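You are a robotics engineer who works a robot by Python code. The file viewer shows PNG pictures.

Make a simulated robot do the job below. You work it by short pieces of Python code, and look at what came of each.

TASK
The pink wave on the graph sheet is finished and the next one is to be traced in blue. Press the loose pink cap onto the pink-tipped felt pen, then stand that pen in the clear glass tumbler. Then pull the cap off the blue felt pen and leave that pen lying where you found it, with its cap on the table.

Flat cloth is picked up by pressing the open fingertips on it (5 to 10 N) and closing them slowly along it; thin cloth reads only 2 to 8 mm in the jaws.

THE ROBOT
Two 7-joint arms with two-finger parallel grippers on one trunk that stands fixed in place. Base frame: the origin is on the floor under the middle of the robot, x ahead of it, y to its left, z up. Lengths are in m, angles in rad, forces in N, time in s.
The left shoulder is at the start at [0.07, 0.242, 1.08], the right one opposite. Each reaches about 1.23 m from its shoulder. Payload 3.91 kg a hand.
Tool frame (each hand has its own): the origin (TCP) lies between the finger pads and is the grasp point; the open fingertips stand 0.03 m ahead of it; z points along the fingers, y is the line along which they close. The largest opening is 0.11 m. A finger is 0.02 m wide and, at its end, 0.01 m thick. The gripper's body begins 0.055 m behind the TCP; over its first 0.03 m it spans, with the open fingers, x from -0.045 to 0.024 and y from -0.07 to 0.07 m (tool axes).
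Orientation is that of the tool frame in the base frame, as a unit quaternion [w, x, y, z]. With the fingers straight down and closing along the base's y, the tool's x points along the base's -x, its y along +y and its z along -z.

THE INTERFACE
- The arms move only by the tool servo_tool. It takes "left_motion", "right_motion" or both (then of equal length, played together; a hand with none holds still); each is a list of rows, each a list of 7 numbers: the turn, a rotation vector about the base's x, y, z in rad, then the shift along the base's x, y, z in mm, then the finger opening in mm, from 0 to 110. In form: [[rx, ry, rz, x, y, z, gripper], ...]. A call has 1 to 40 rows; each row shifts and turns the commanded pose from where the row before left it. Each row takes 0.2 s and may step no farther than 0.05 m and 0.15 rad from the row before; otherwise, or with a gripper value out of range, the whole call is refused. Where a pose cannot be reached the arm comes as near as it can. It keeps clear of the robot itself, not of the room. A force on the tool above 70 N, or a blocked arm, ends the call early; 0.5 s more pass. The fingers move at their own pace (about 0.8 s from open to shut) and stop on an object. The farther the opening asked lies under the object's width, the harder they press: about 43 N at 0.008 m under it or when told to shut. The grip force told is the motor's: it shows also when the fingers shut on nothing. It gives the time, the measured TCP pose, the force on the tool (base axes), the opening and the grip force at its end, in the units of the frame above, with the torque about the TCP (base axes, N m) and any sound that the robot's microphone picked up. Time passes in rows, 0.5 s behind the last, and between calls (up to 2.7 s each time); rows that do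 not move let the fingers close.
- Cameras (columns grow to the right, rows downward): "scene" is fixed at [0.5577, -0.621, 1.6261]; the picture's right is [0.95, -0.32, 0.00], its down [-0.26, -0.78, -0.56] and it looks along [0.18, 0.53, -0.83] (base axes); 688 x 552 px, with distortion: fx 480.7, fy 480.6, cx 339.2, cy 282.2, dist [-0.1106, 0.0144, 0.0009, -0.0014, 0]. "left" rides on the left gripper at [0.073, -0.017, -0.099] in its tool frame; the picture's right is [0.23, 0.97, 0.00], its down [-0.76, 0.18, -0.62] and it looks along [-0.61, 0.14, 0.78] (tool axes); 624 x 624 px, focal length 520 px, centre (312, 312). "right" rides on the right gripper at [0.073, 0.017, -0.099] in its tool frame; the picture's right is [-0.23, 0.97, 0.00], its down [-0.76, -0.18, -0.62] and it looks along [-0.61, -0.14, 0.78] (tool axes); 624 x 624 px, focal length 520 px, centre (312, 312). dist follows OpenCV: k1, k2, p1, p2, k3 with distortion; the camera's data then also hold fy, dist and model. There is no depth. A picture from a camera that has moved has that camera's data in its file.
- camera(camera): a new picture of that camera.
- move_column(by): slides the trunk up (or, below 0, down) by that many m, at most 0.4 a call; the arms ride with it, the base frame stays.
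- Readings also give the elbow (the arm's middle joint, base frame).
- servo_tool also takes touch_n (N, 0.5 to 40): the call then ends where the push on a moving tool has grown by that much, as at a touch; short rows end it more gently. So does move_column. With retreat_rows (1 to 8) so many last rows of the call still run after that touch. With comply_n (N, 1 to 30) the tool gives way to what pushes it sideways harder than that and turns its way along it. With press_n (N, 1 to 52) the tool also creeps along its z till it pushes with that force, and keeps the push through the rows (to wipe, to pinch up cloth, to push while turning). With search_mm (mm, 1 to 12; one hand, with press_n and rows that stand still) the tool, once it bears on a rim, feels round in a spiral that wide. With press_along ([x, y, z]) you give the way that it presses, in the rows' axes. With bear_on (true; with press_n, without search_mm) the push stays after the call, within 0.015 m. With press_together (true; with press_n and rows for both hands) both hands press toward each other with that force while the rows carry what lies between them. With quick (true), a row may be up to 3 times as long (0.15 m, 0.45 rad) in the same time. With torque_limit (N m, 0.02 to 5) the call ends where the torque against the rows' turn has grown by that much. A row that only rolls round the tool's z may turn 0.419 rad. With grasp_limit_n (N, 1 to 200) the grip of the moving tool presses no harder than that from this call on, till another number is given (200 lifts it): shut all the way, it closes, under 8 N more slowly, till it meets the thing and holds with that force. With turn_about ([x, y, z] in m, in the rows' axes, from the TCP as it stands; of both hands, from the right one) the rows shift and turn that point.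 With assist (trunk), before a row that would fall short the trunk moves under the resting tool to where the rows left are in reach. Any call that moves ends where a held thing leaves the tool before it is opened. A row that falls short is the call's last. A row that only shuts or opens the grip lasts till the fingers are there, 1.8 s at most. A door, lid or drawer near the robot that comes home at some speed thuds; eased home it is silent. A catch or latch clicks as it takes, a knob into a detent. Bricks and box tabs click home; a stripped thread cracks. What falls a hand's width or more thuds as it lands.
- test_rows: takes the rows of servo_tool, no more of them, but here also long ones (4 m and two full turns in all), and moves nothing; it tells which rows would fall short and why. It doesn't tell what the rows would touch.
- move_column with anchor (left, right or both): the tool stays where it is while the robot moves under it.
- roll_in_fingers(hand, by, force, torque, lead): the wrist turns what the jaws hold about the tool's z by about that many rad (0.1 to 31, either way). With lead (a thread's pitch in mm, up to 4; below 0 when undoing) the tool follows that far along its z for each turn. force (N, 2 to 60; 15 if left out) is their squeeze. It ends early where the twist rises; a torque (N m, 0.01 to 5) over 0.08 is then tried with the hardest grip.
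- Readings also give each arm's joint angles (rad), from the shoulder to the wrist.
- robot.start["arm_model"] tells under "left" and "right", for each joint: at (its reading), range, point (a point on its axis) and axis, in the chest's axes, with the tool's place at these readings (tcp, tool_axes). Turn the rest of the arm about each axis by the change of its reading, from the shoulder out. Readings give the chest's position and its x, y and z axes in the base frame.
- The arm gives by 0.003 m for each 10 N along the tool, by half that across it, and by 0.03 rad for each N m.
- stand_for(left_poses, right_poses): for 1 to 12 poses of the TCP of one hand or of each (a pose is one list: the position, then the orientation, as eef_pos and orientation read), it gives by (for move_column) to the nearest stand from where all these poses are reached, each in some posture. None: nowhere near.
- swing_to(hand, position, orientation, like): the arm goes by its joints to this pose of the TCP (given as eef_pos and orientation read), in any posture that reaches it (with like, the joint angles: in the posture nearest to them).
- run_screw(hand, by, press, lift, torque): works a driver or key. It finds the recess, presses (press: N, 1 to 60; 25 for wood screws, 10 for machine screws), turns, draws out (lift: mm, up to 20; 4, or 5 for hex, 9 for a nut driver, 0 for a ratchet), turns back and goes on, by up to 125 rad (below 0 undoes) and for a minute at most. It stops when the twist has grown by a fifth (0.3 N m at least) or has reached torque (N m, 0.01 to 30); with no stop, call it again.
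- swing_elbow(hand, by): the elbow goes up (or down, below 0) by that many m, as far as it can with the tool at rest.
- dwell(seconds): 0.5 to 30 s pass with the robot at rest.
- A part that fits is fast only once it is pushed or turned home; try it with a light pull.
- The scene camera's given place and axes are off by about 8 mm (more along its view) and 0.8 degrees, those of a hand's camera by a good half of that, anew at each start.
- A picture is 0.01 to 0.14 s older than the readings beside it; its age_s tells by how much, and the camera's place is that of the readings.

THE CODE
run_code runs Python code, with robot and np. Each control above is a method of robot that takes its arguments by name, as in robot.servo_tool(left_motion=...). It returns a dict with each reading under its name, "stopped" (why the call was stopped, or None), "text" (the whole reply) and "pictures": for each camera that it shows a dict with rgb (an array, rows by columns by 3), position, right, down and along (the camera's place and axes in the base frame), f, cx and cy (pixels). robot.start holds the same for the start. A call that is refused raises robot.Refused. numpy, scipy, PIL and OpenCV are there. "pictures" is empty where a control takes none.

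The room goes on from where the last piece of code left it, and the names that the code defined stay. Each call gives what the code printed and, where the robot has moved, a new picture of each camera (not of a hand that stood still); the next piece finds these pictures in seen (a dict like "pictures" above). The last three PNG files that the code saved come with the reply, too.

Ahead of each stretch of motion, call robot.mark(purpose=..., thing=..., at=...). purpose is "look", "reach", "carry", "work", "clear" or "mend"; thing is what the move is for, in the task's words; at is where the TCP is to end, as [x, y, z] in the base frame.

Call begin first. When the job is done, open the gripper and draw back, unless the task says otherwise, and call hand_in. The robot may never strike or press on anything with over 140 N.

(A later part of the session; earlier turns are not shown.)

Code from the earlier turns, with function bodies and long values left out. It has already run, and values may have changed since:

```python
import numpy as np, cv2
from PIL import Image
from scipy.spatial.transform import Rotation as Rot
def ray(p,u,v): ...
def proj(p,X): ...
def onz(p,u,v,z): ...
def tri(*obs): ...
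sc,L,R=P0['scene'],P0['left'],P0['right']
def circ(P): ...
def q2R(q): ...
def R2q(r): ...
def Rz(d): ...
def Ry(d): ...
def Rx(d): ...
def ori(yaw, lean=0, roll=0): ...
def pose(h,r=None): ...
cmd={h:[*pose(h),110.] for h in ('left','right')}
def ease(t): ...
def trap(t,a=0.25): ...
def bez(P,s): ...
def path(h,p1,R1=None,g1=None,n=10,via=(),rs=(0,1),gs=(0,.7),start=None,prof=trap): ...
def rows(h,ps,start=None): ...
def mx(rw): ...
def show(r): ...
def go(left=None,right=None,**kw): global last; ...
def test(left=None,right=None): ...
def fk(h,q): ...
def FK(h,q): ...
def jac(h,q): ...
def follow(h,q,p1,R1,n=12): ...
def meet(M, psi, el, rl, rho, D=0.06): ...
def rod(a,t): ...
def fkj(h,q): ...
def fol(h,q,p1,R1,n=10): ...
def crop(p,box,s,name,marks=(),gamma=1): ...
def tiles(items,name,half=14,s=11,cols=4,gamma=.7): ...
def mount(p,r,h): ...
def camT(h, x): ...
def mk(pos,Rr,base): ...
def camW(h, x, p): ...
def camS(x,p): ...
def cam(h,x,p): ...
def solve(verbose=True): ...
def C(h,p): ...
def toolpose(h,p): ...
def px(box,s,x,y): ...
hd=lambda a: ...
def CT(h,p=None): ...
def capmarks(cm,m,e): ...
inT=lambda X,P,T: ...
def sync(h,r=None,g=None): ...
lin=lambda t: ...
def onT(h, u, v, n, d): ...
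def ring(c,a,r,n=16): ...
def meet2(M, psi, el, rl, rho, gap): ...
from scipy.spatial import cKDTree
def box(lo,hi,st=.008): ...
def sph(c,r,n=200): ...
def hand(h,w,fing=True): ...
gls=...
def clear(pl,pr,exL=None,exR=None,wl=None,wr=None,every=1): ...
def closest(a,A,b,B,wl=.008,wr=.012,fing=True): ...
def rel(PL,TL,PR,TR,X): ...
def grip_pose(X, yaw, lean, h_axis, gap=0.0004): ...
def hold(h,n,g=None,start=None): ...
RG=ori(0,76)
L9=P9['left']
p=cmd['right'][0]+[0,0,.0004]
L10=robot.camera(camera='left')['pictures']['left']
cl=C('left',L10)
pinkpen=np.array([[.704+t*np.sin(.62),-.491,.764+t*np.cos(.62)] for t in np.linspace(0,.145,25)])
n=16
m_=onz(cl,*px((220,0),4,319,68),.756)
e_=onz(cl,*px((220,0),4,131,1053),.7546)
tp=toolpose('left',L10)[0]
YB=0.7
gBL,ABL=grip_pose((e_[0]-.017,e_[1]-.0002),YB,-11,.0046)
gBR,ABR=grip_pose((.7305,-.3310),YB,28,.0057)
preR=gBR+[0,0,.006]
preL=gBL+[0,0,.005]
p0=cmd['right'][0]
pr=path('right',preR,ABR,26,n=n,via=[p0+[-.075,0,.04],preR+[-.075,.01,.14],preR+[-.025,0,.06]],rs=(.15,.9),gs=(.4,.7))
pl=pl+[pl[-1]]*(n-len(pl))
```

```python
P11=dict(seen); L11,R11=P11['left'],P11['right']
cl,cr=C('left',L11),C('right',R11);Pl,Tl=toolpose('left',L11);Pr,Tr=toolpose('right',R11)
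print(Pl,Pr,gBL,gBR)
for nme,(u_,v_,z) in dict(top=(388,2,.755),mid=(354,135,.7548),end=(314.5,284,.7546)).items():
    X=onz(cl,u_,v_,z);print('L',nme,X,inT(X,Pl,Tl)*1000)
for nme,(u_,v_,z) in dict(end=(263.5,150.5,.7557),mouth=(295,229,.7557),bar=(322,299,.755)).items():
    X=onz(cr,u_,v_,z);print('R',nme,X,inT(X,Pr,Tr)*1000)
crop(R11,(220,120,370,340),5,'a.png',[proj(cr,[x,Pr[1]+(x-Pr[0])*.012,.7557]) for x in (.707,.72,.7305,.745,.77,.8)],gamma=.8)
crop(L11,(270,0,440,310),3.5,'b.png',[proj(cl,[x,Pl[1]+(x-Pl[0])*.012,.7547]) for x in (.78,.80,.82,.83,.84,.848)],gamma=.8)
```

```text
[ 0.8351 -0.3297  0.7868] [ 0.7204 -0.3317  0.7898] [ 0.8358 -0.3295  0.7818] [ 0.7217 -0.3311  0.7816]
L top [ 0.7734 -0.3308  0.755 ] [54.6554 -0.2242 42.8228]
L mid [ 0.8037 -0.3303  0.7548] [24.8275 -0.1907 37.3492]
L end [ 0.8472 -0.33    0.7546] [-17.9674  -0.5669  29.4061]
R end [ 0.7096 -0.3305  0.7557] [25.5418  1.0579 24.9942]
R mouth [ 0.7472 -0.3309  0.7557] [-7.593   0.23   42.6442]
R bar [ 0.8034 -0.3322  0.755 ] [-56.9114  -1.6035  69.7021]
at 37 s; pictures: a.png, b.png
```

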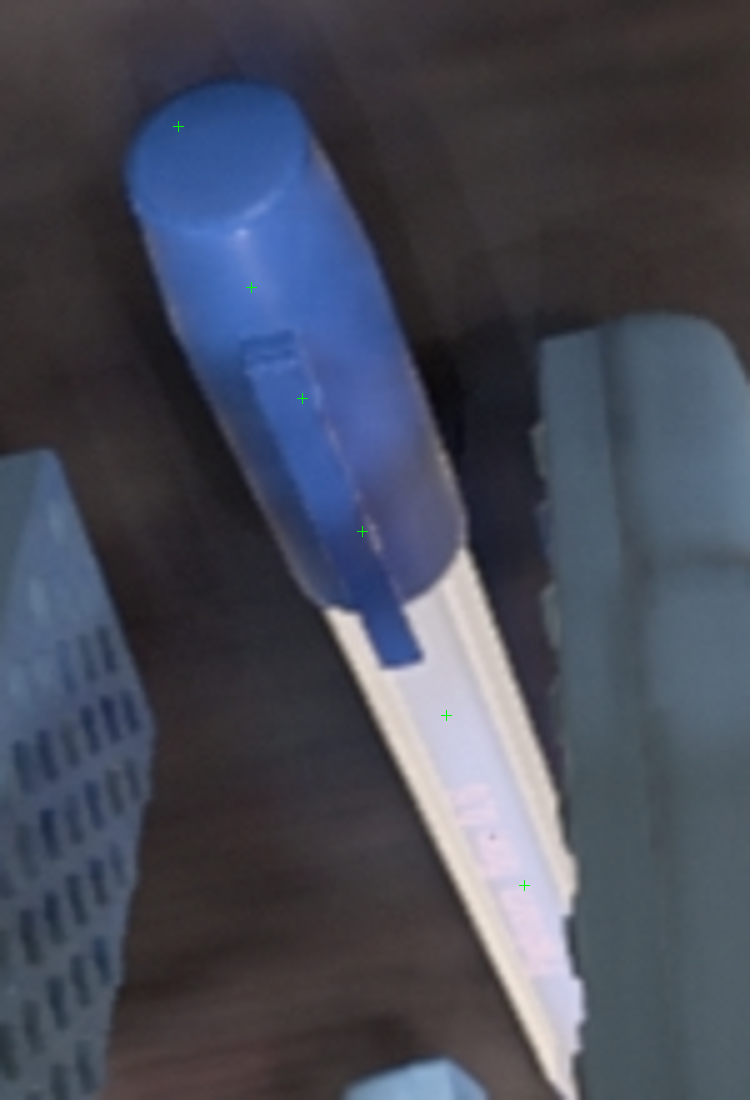

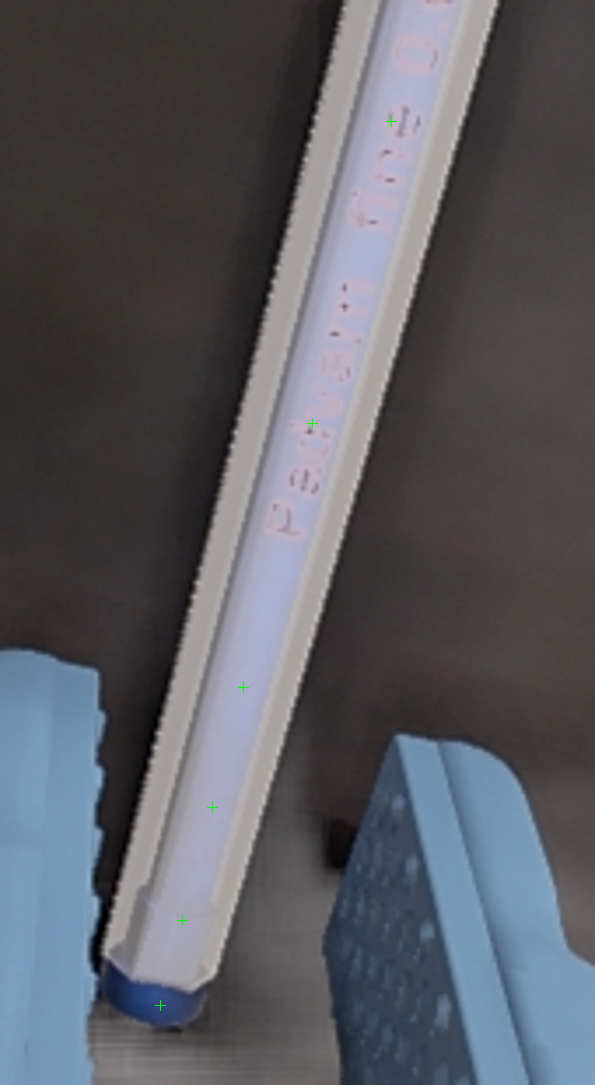

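```python
robot.mark(purpose='reach',thing='blue felt pen',at=[float(v) for v in gBL])
p0=cmd['left'][0].copy()
r=go(left=path('left',p0+[0,-.0002,-.009],None,22,n=8,prof=lin),touch_n=2.0); okl=bool(r['stopped'])
if okl: sync('left')
robot.mark(purpose='reach',thing='cap of the blue felt pen',at=[float(v) for v in gBR])
p0=cmd['right'][0].copy(); ABR2=Rz(-1.0)*cmd['right'][1]
r=go(right=path('right',p0+[.0012,.0008,-.010],ABR2,26,n=9,prof=lin,rs=(0,.4)),touch_n=2.0); okr=bool(r['stopped'])
if okr: sync('right')
```

```text
t 39.2 stopped stopped in row 8 (left hand): the force on the tool changed by as much as was asked; the commanded pose now lies on the row's line, as far along as the tool got
left [ 0.8348 -0.3294  0.7813] dpos mm [-1.   0.3  3.5] drot deg [-0.02 -0.33  0.22] F [0.5, -0.7, -0.3] T [0.01, 0.01, 0.02] w 0.0216 gf 0.0 q [1.4, -0.213, -1.489, 0.848, 1.525, -1.63, 1.075] elb [0.586, 0.0929, 0.9989]
right [ 0.7216 -0.3309  0.7884] dpos mm [-0.1  0.2  0.8] drot deg [ 0.36 -0.24 -0.26] F [-0.7, -1.6, 0.9] T [0.04, 0.01, -0.03] w 0.0266 gf 0.0 q [-0.871, 2.372, 0.38, 2.129, 0.972, -0.63, 1.567] elb [0.3962, -0.6106, 1.3143]
  | left joints allow a turn about the tool's z of: [4.014, -1.92]
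  | stopped in row 8 (left hand): the force on the tool changed by as much as was asked; the commanded pose now lies on the row's line, as far along as the tool got
t 41.4 stopped stopped in row 9 (right hand): the force on the tool changed by as much as was asked; the commanded pose now lies on the row's line, as far along as the tool got
left [ 0.8346 -0.3289  0.7814] dpos mm [-0.2  0.5  0.1] drot deg [-0.02 -0.33  0.22] F [-0.2, 0.1, -0.3] T [-0.02, 0.01, 0.0] w 0.0216 gf 0.1 q [1.4, -0.211, -1.487, 0.85, 1.525, -1.632, 1.075] elb [0.584, 0.0929, 0.9985]
right [ 0.7217 -0.331   0.7821] dpos mm [-1.2 -0.7  4.5] drot deg [ 0.58 -0.02 -0.15] F [0.1, -0.9, 0.1] T [0.02, 0.01, 0.02] w 0.0266 gf 0.2 q [-0.89, 2.372, 0.389, 2.124, 0.962, -0.641, 1.592] elb [0.4012, -0.6092, 1.3062]
  | right joints allow a turn about the tool's z of: [1.571, -4.712]
  | stopped in row 9 (right hand): the force on the tool changed by as much as was asked; the commanded pose now lies on the row's line, as far along as the tool got
at 41 s; pictures: scene, right, left
```

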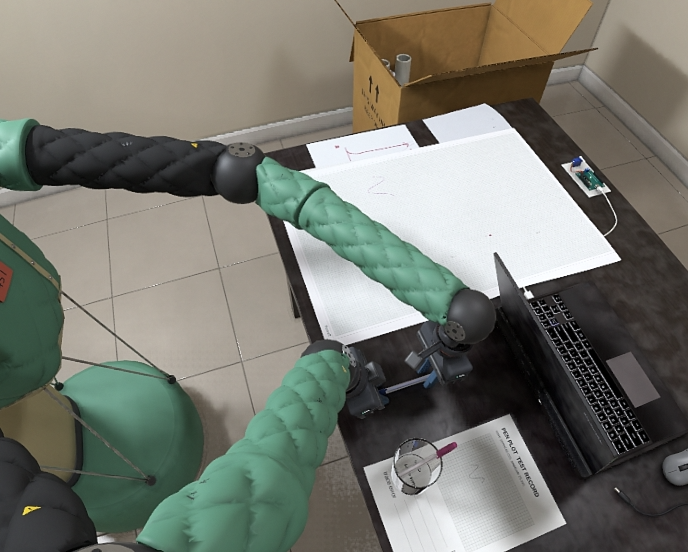

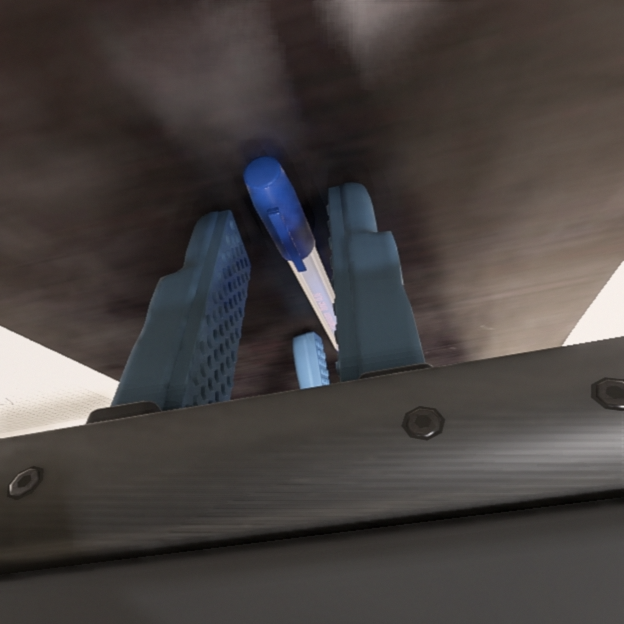

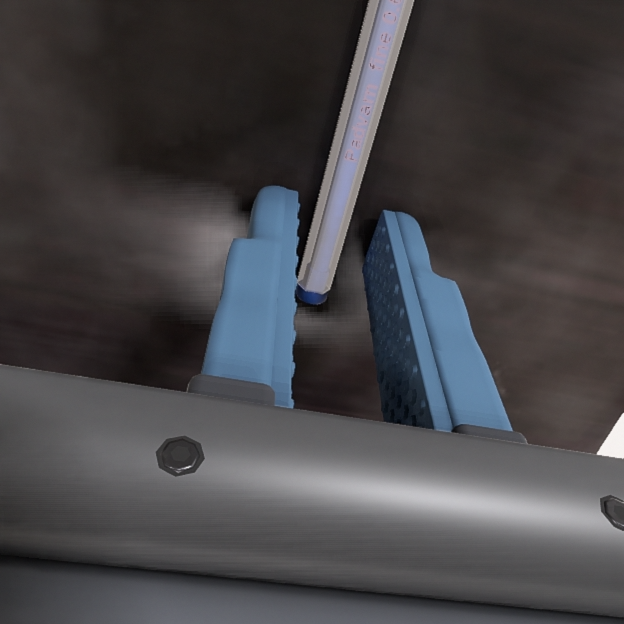

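```python
robot.mark(purpose='reach',thing='blue felt pen (left hand) and its cap (right hand)',at=[float(v) for v in cmd['right'][0]])
a=cmd['left'][0]+[0,0,.0002];A=cmd['left'][1];b=cmd['right'][0]+[0,0,.0002];B=cmd['right'][1]
r=go([[a,A,g] for g in (15,9,0,0,0)],[[b,B,g] for g in (19,12,0,0,0)])
```

```text
t 43.0 stopped None
left [ 0.8354 -0.3294  0.783 ] dpos mm [0.6 0.  1.5] drot deg [ 0.1  -0.22  0.33] F [-0.4, -1.4, -0.9] T [-0.01, 0.06, 0.07] w 0.008 gf 43.5 q [1.4, -0.213, -1.487, 0.848, 1.525, -1.634, 1.077] elb [0.584, 0.0902, 0.9966]
right [ 0.7215 -0.331   0.7822] dpos mm [-0.2  0.  -0.1] drot deg [ 0.61 -0.49  0.22] F [0.7, 1.1, 0.4] T [-0.03, -0.01, 0.17] w 0.0105 gf 43.3 q [-0.892, 2.365, 0.393, 2.128, 0.946, -0.642, 1.595] elb [0.3975, -0.6109, 1.3067]
  | left joints allow a turn about the tool's z of: [4.014, -1.92]
  | right joints allow a turn about the tool's z of: [1.571, -4.712]
at 43 s; pictures: scene, right, left
```

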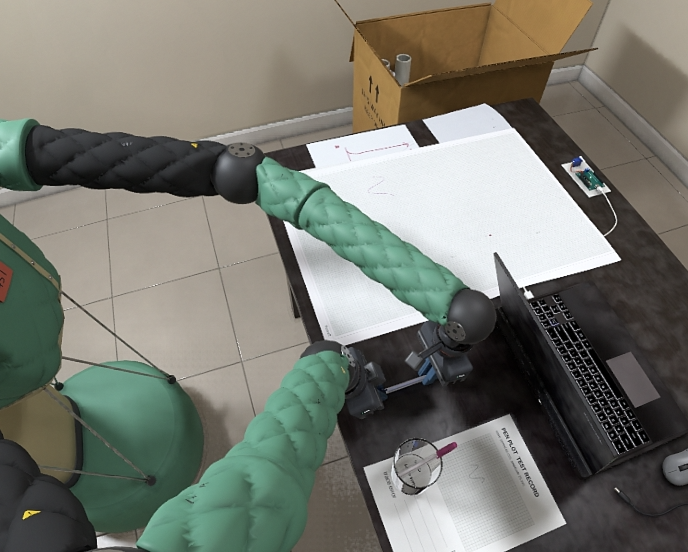

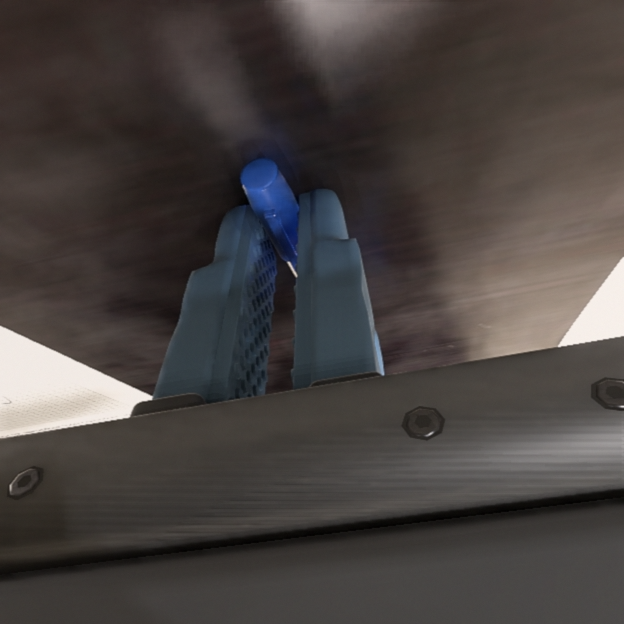

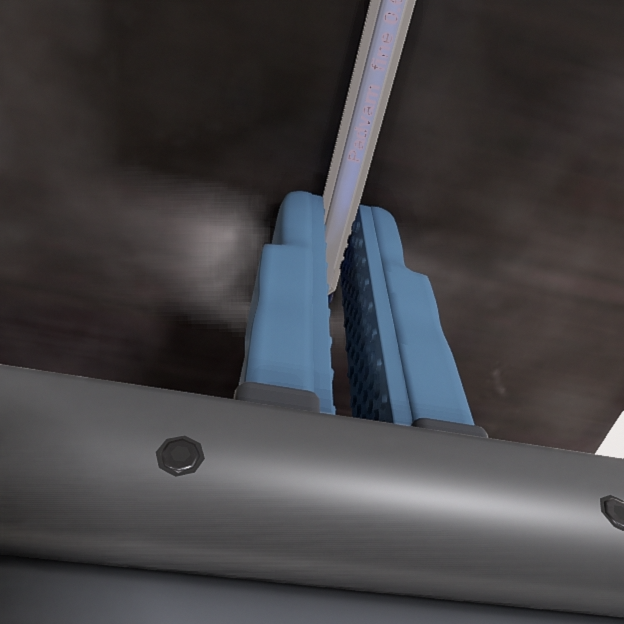

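```python
a0=cmd['left'][0].copy();b0=cmd['right'][0].copy()
ub=Rz(.5).apply([-1,0,.006]); up=np.array([0,0,.004])
ds=[2,4.5,7,9.5,12,14.5,17,20,24,28,32,36,40,43,44]
pl=[[a0+up*.5,A,0],[a0+up,A,0]]+[[a0+up,A,0]]*len(ds)
pr=[[b0+up*.5,B,0],[b0+up,B,0]]+[[b0+up+ub*d/1000,B,0] for d in ds]
test(pl,pr)
robot.mark(purpose='work',thing='pull the cap off the blue felt pen',at=[float(v) for v in pr[-1][0]])
r=go(pl,pr,touch_n=35)
if r['stopped']: sync('right'); sync('left')
```

```text
L max (np.float64(0.0), np.float64(2.0))
R max (np.float64(0.0), np.float64(4.0))
every row is in reach
t 47.5 stopped None
left [ 0.8365 -0.3284  0.7863] dpos mm [1.7 1.  0.8] drot deg [ 0.1  -0.33  0.33] F [-0.2, 0.2, -0.1] T [0.0, -0.01, 0.03] w 0.008 gf 43.1 q [1.403, -0.213, -1.484, 0.85, 1.524, -1.637, 1.079] elb [0.586, 0.0939, 0.9979]
right [ 0.6774 -0.3314  0.7853] dpos mm [-0.3 -0.  -1.3] drot deg [ 0.55 -0.49 -0.03] F [-0.2, 0.1, 0.1] T [0.0, 0.01, 0.0] w 0.0105 gf 42.8 q [-0.859, 2.309, 0.379, 2.224, 0.888, -0.703, 1.634] elb [0.3775, -0.6292, 1.3042]
  | left joints allow a turn about the tool's z of: [4.014, -1.92]
  | right joints allow a turn about the tool's z of: [1.571, -4.887]
  | heard: pop
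at 48 s; pictures: scene, right, left
```

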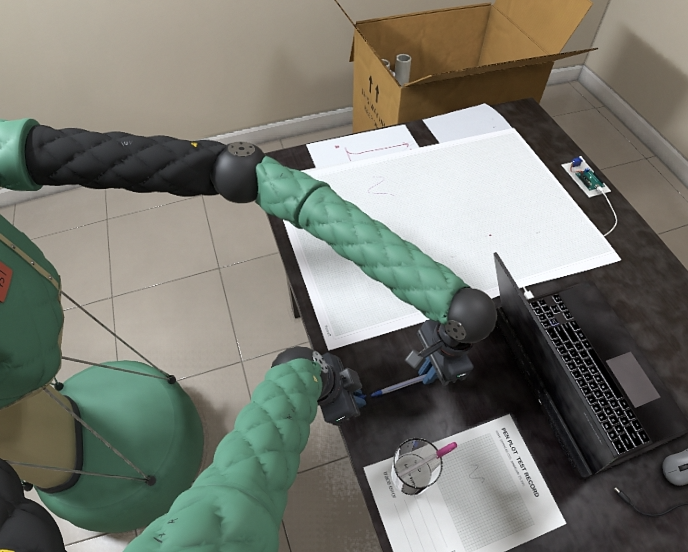

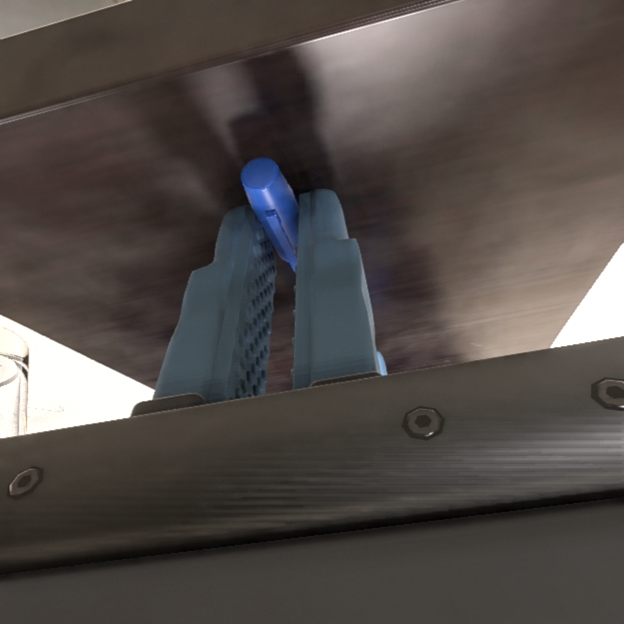

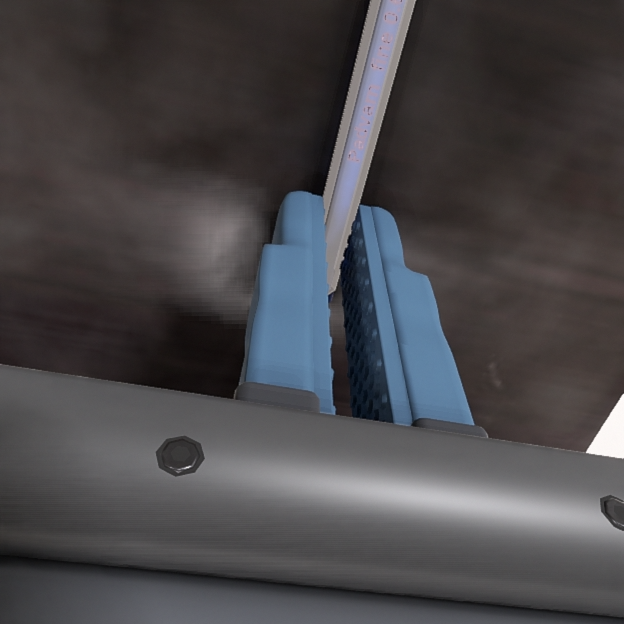

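```python
bt=b0+[-.030,.030,.0001]; p0=cmd['right'][0]
pr=path('right',bt,None,0,n=6,via=[p0+[0,.025,.001],bt+[0,0,.005]])
pl=path('left',a0,None,0,n=6)
robot.mark(purpose='carry',thing='blue felt pen back to its place, its cap to the table',at=[float(v) for v in bt])
r=go(pl,pr,touch_n=4)
if r['stopped']: sync('right'); sync('left')
```

```text
t 49.8 stopped None
left [ 0.8342 -0.3293  0.782 ] dpos mm [-0.6  0.1  0.5] drot deg [ 0.1  -0.33  0.33] F [0.1, -0.1, 0.0] T [0.02, 0.02, 0.01] w 0.008 gf 42.9 q [1.398, -0.213, -1.485, 0.848, 1.52, -1.634, 1.077] elb [0.5839, 0.0946, 0.9962]
right [ 0.6919 -0.2995  0.7813] dpos mm [ 0.2  1.5 -1.1] drot deg [ 0.55 -0.49 -0.03] F [0.1, -0.1, -0.6] T [0.0, -0.02, 0.03] w 0.0105 gf 43.3 q [-0.911, 2.367, 0.44, 2.199, 0.899, -0.719, 1.679] elb [0.4026, -0.6098, 1.2987]
  | left joints allow a turn about the tool's z of: [4.014, -1.92]
  | right joints allow a turn about the tool's z of: [1.571, -4.887]
at 50 s; pictures: scene, right, left
```

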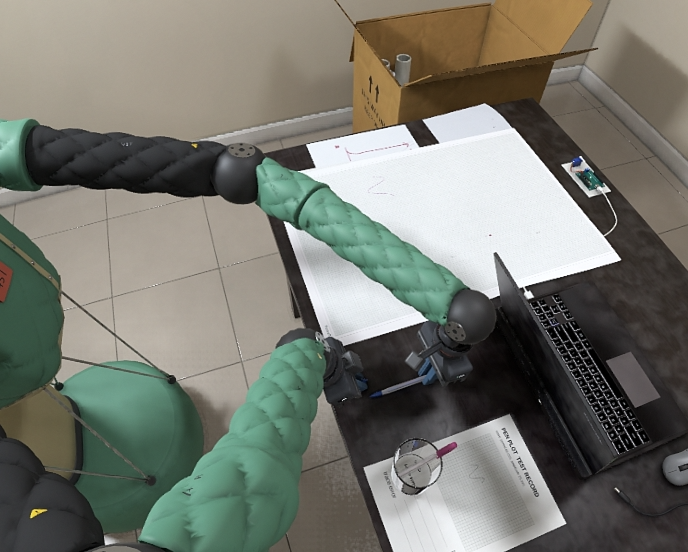

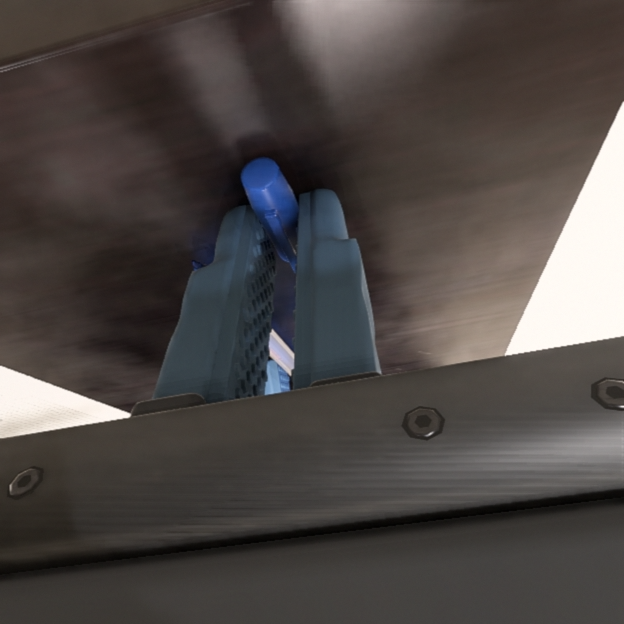

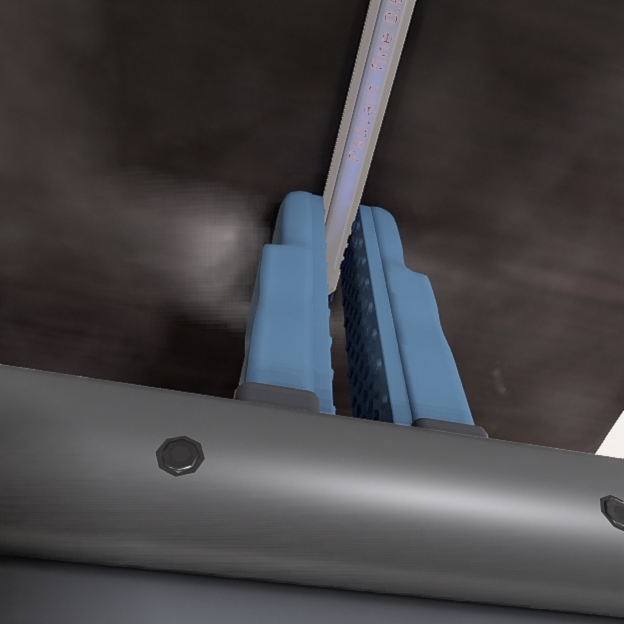

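```python
a,A=cmd['left'][:2]; b,B=cmd['right'][:2]
pl=[[a,A,g] for g in (12,20,22)]; pr=[[b,B,g] for g in (14,21,22)]
aL_=a+[-.035,.07,.13]; bR_=b+[-.10,-.04,.14]
pl+=path('left',aL_,None,60,n=9,via=[a+[0,0,.08]],start=pl[-1],gs=(.4,1))
pr+=path('right',bR_,None,60,n=9,via=[b+[-.025,0,.08]],start=pr[-1],gs=(.4,1))
clear(pl,pr,every=2)
t=test(pl,pr)
if 'every row is in reach' in t['text']:
    robot.mark(purpose='clear',thing='blue felt pen and its cap',at=[float(v) for v in bR_])
    r=go(pl,pr)
```

```text
0 | l tab   -0 scr   44 gl   86 jm 0.18 | r tab    1 scr  284 gl   86 jm 0.20  | hands 51
 2 | l tab   -0 scr   44 gl   86 jm 0.18 | r tab    1 scr  284 gl   86 jm 0.22  | hands 51
 4 | l tab   21 scr   40 gl   89 jm 0.19 | r tab   21 scr  284 gl   91 jm 0.24  | hands 57
 6 | l tab   63 scr   50 gl  107 jm 0.23 | r tab   65 scr  292 gl  114 jm 0.23  | hands 71
 8 | l tab  100 scr   69 gl  138 jm 0.30 | r tab  106 scr  315 gl  123 jm 0.15  | hands 88
10 | l tab  127 scr   87 gl  161 jm 0.33 | r tab  999 scr  346 gl  134 jm 0.09  | hands 105
11 | l tab  130 scr   90 gl  162 jm 0.34 | r tab  999 scr  351 gl  135 jm 0.08  | hands 108
L max (np.float64(0.0), np.float64(24.5))
R max (np.float64(0.0), np.float64(28.2))
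every row is in reach
t 52.9 stopped None
left [ 0.7998 -0.2595  0.9126] dpos mm [ 0.  -0.1  1.1] drot deg [-0.01 -0.22  0.34] F [-0.1, 0.1, -0.7] T [0.02, -0.04, 0.01] w 0.06 gf 0.2 q [1.503, -0.021, -1.414, 1.187, 1.621, -1.751, 1.237] elb [0.6114, 0.1952, 1.055]
right [ 0.5921 -0.3401  0.9228] dpos mm [0.4 0.9 0.4] drot deg [ 0.3  -0.35  0.02] F [0.1, 0.9, 0.4] T [0.01, 0.03, 0.01] w 0.0605 gf 0.1 q [-0.417, 2.244, 0.22, 2.435, 1.173, -0.763, 1.438] elb [0.2412, -0.6599, 1.3855]
  | left joints allow a turn about the tool's z of: [4.189, -1.745]
  | right joints allow a turn about the tool's z of: [1.745, -4.712]
at 53 s; pictures: scene, right, left
```

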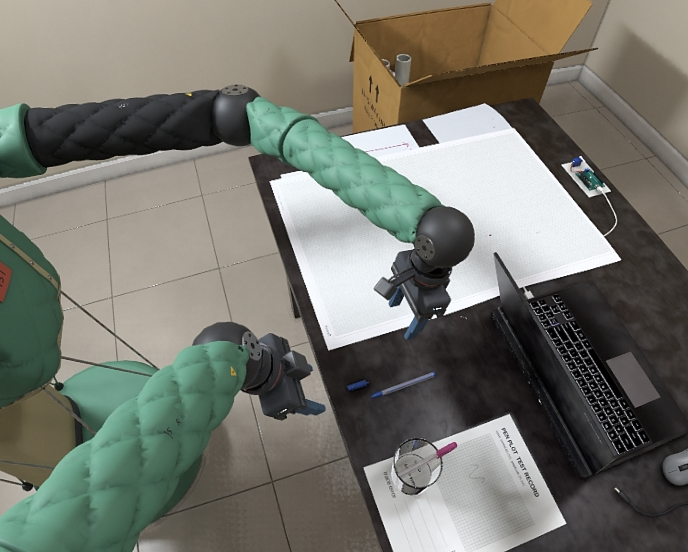

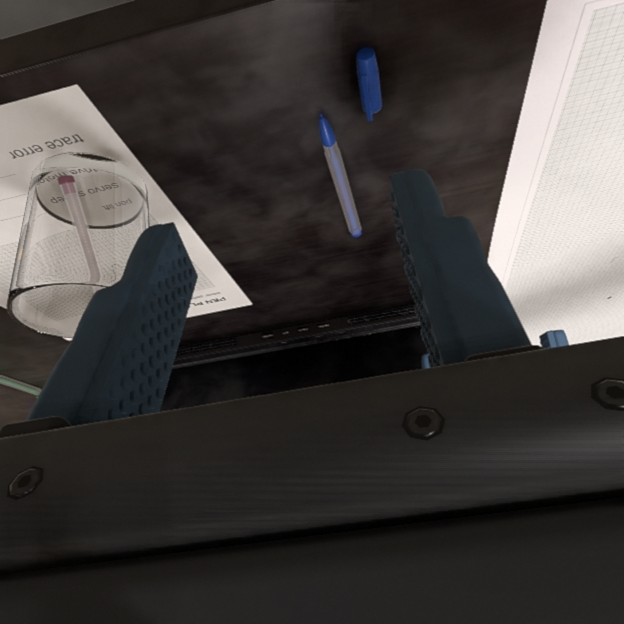

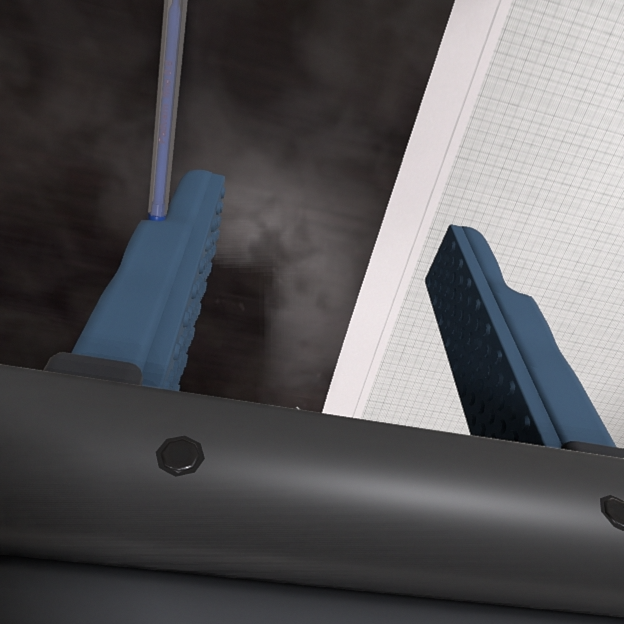

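```python
E=robot.camera(camera='scene')['pictures']['scene']; RE=robot.camera(camera='right')['pictures']['right']
box_=(330,355,480,510)
im=np.hstack([np.array(Image.fromarray(p['rgb']).crop(box_).resize((750,775),Image.BICUBIC)) for p in (sc,E)])
Image.fromarray(im).save('a.png')
crop(RE,(0,20,420,360),3,'b.png',gamma=.7)
ce=C('right',RE)
print('blue tip',onz(ce,321.5,112,.7546),'rear',onz(ce,357,236,.7546),'cap',onz(ce,369,82,.7557))
d=np.abs(E['rgb'].astype(int)-sc['rgb'].astype(int)).max(2)
Image.fromarray(np.clip(d*3,0,255).astype(np.uint8)).resize((1032,828)).save('c.png')
```

```text
blue tip [ 0.7113 -0.333   0.7546] rear [ 0.8549 -0.3311  0.7546] cap [ 0.6972 -0.3036  0.7557]
at 53 s; pictures: a.png, b.png, c.png
```

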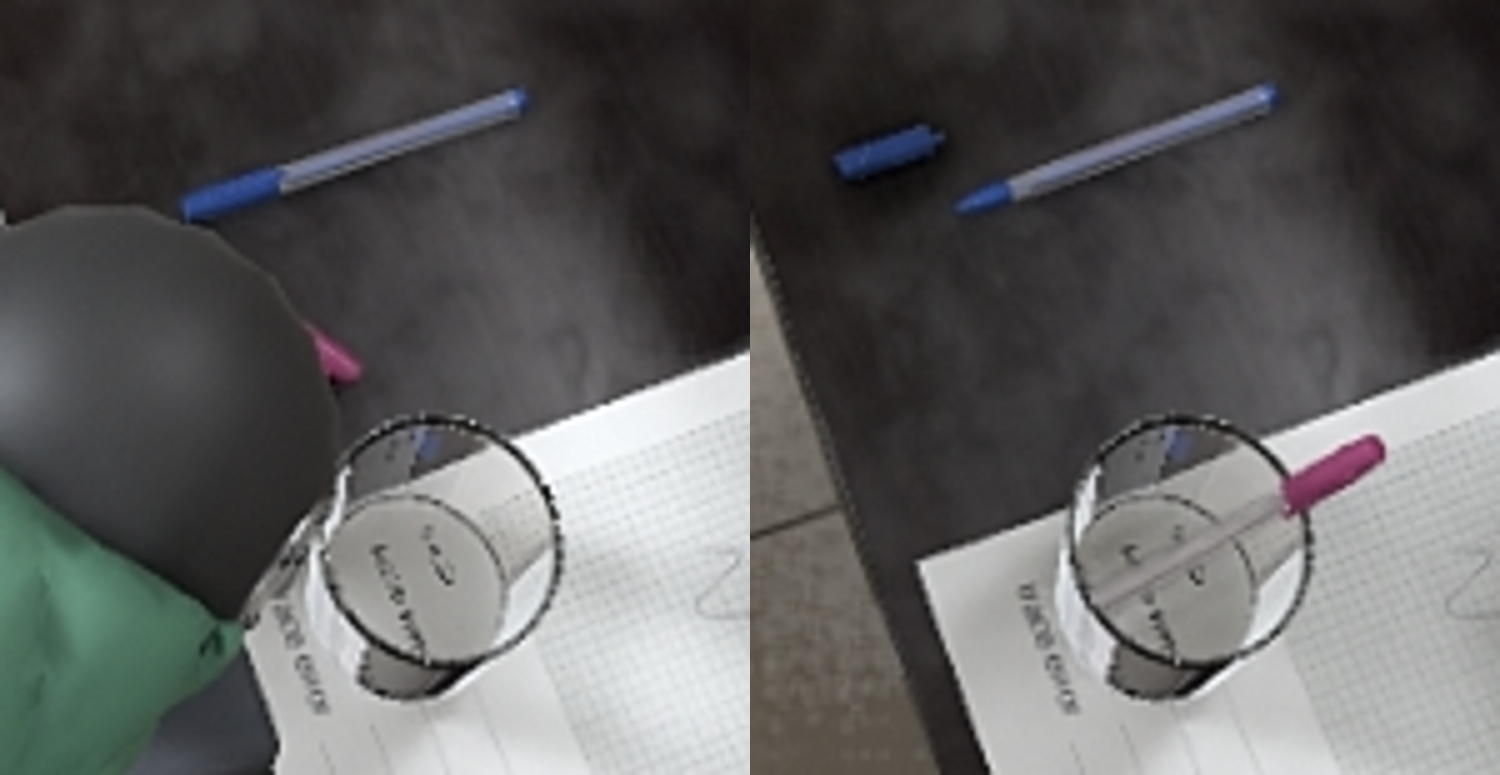

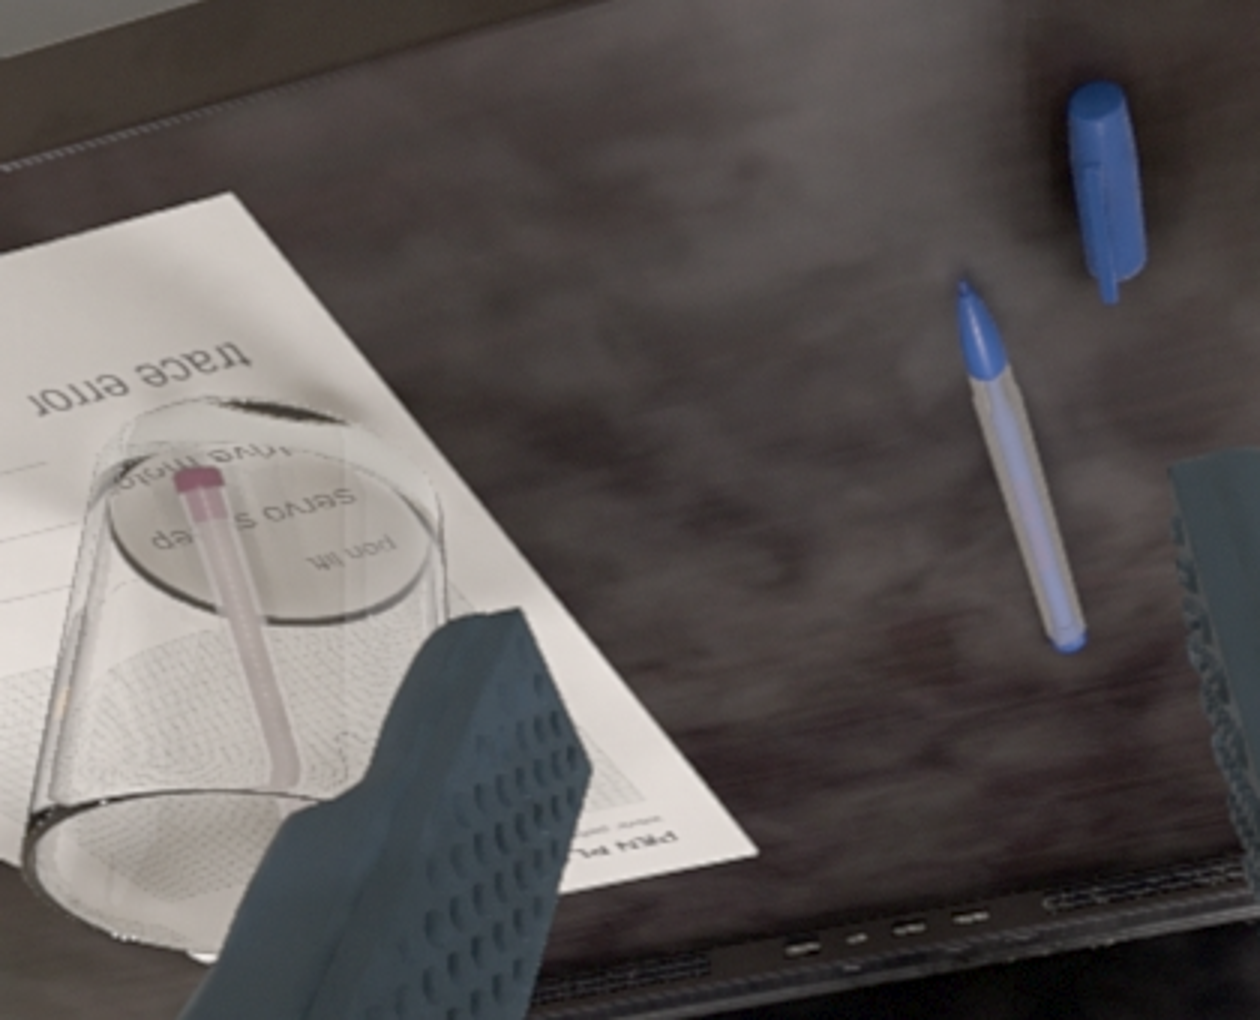

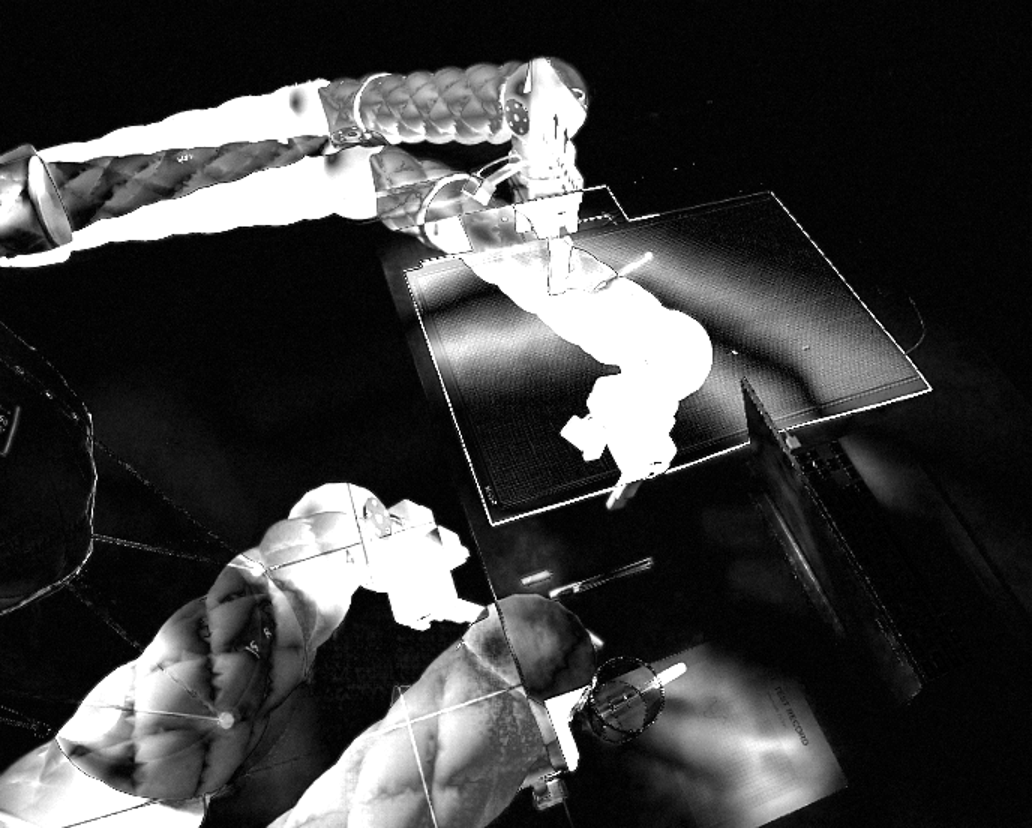

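Request:
hand_in()

```text
Handed in.
```

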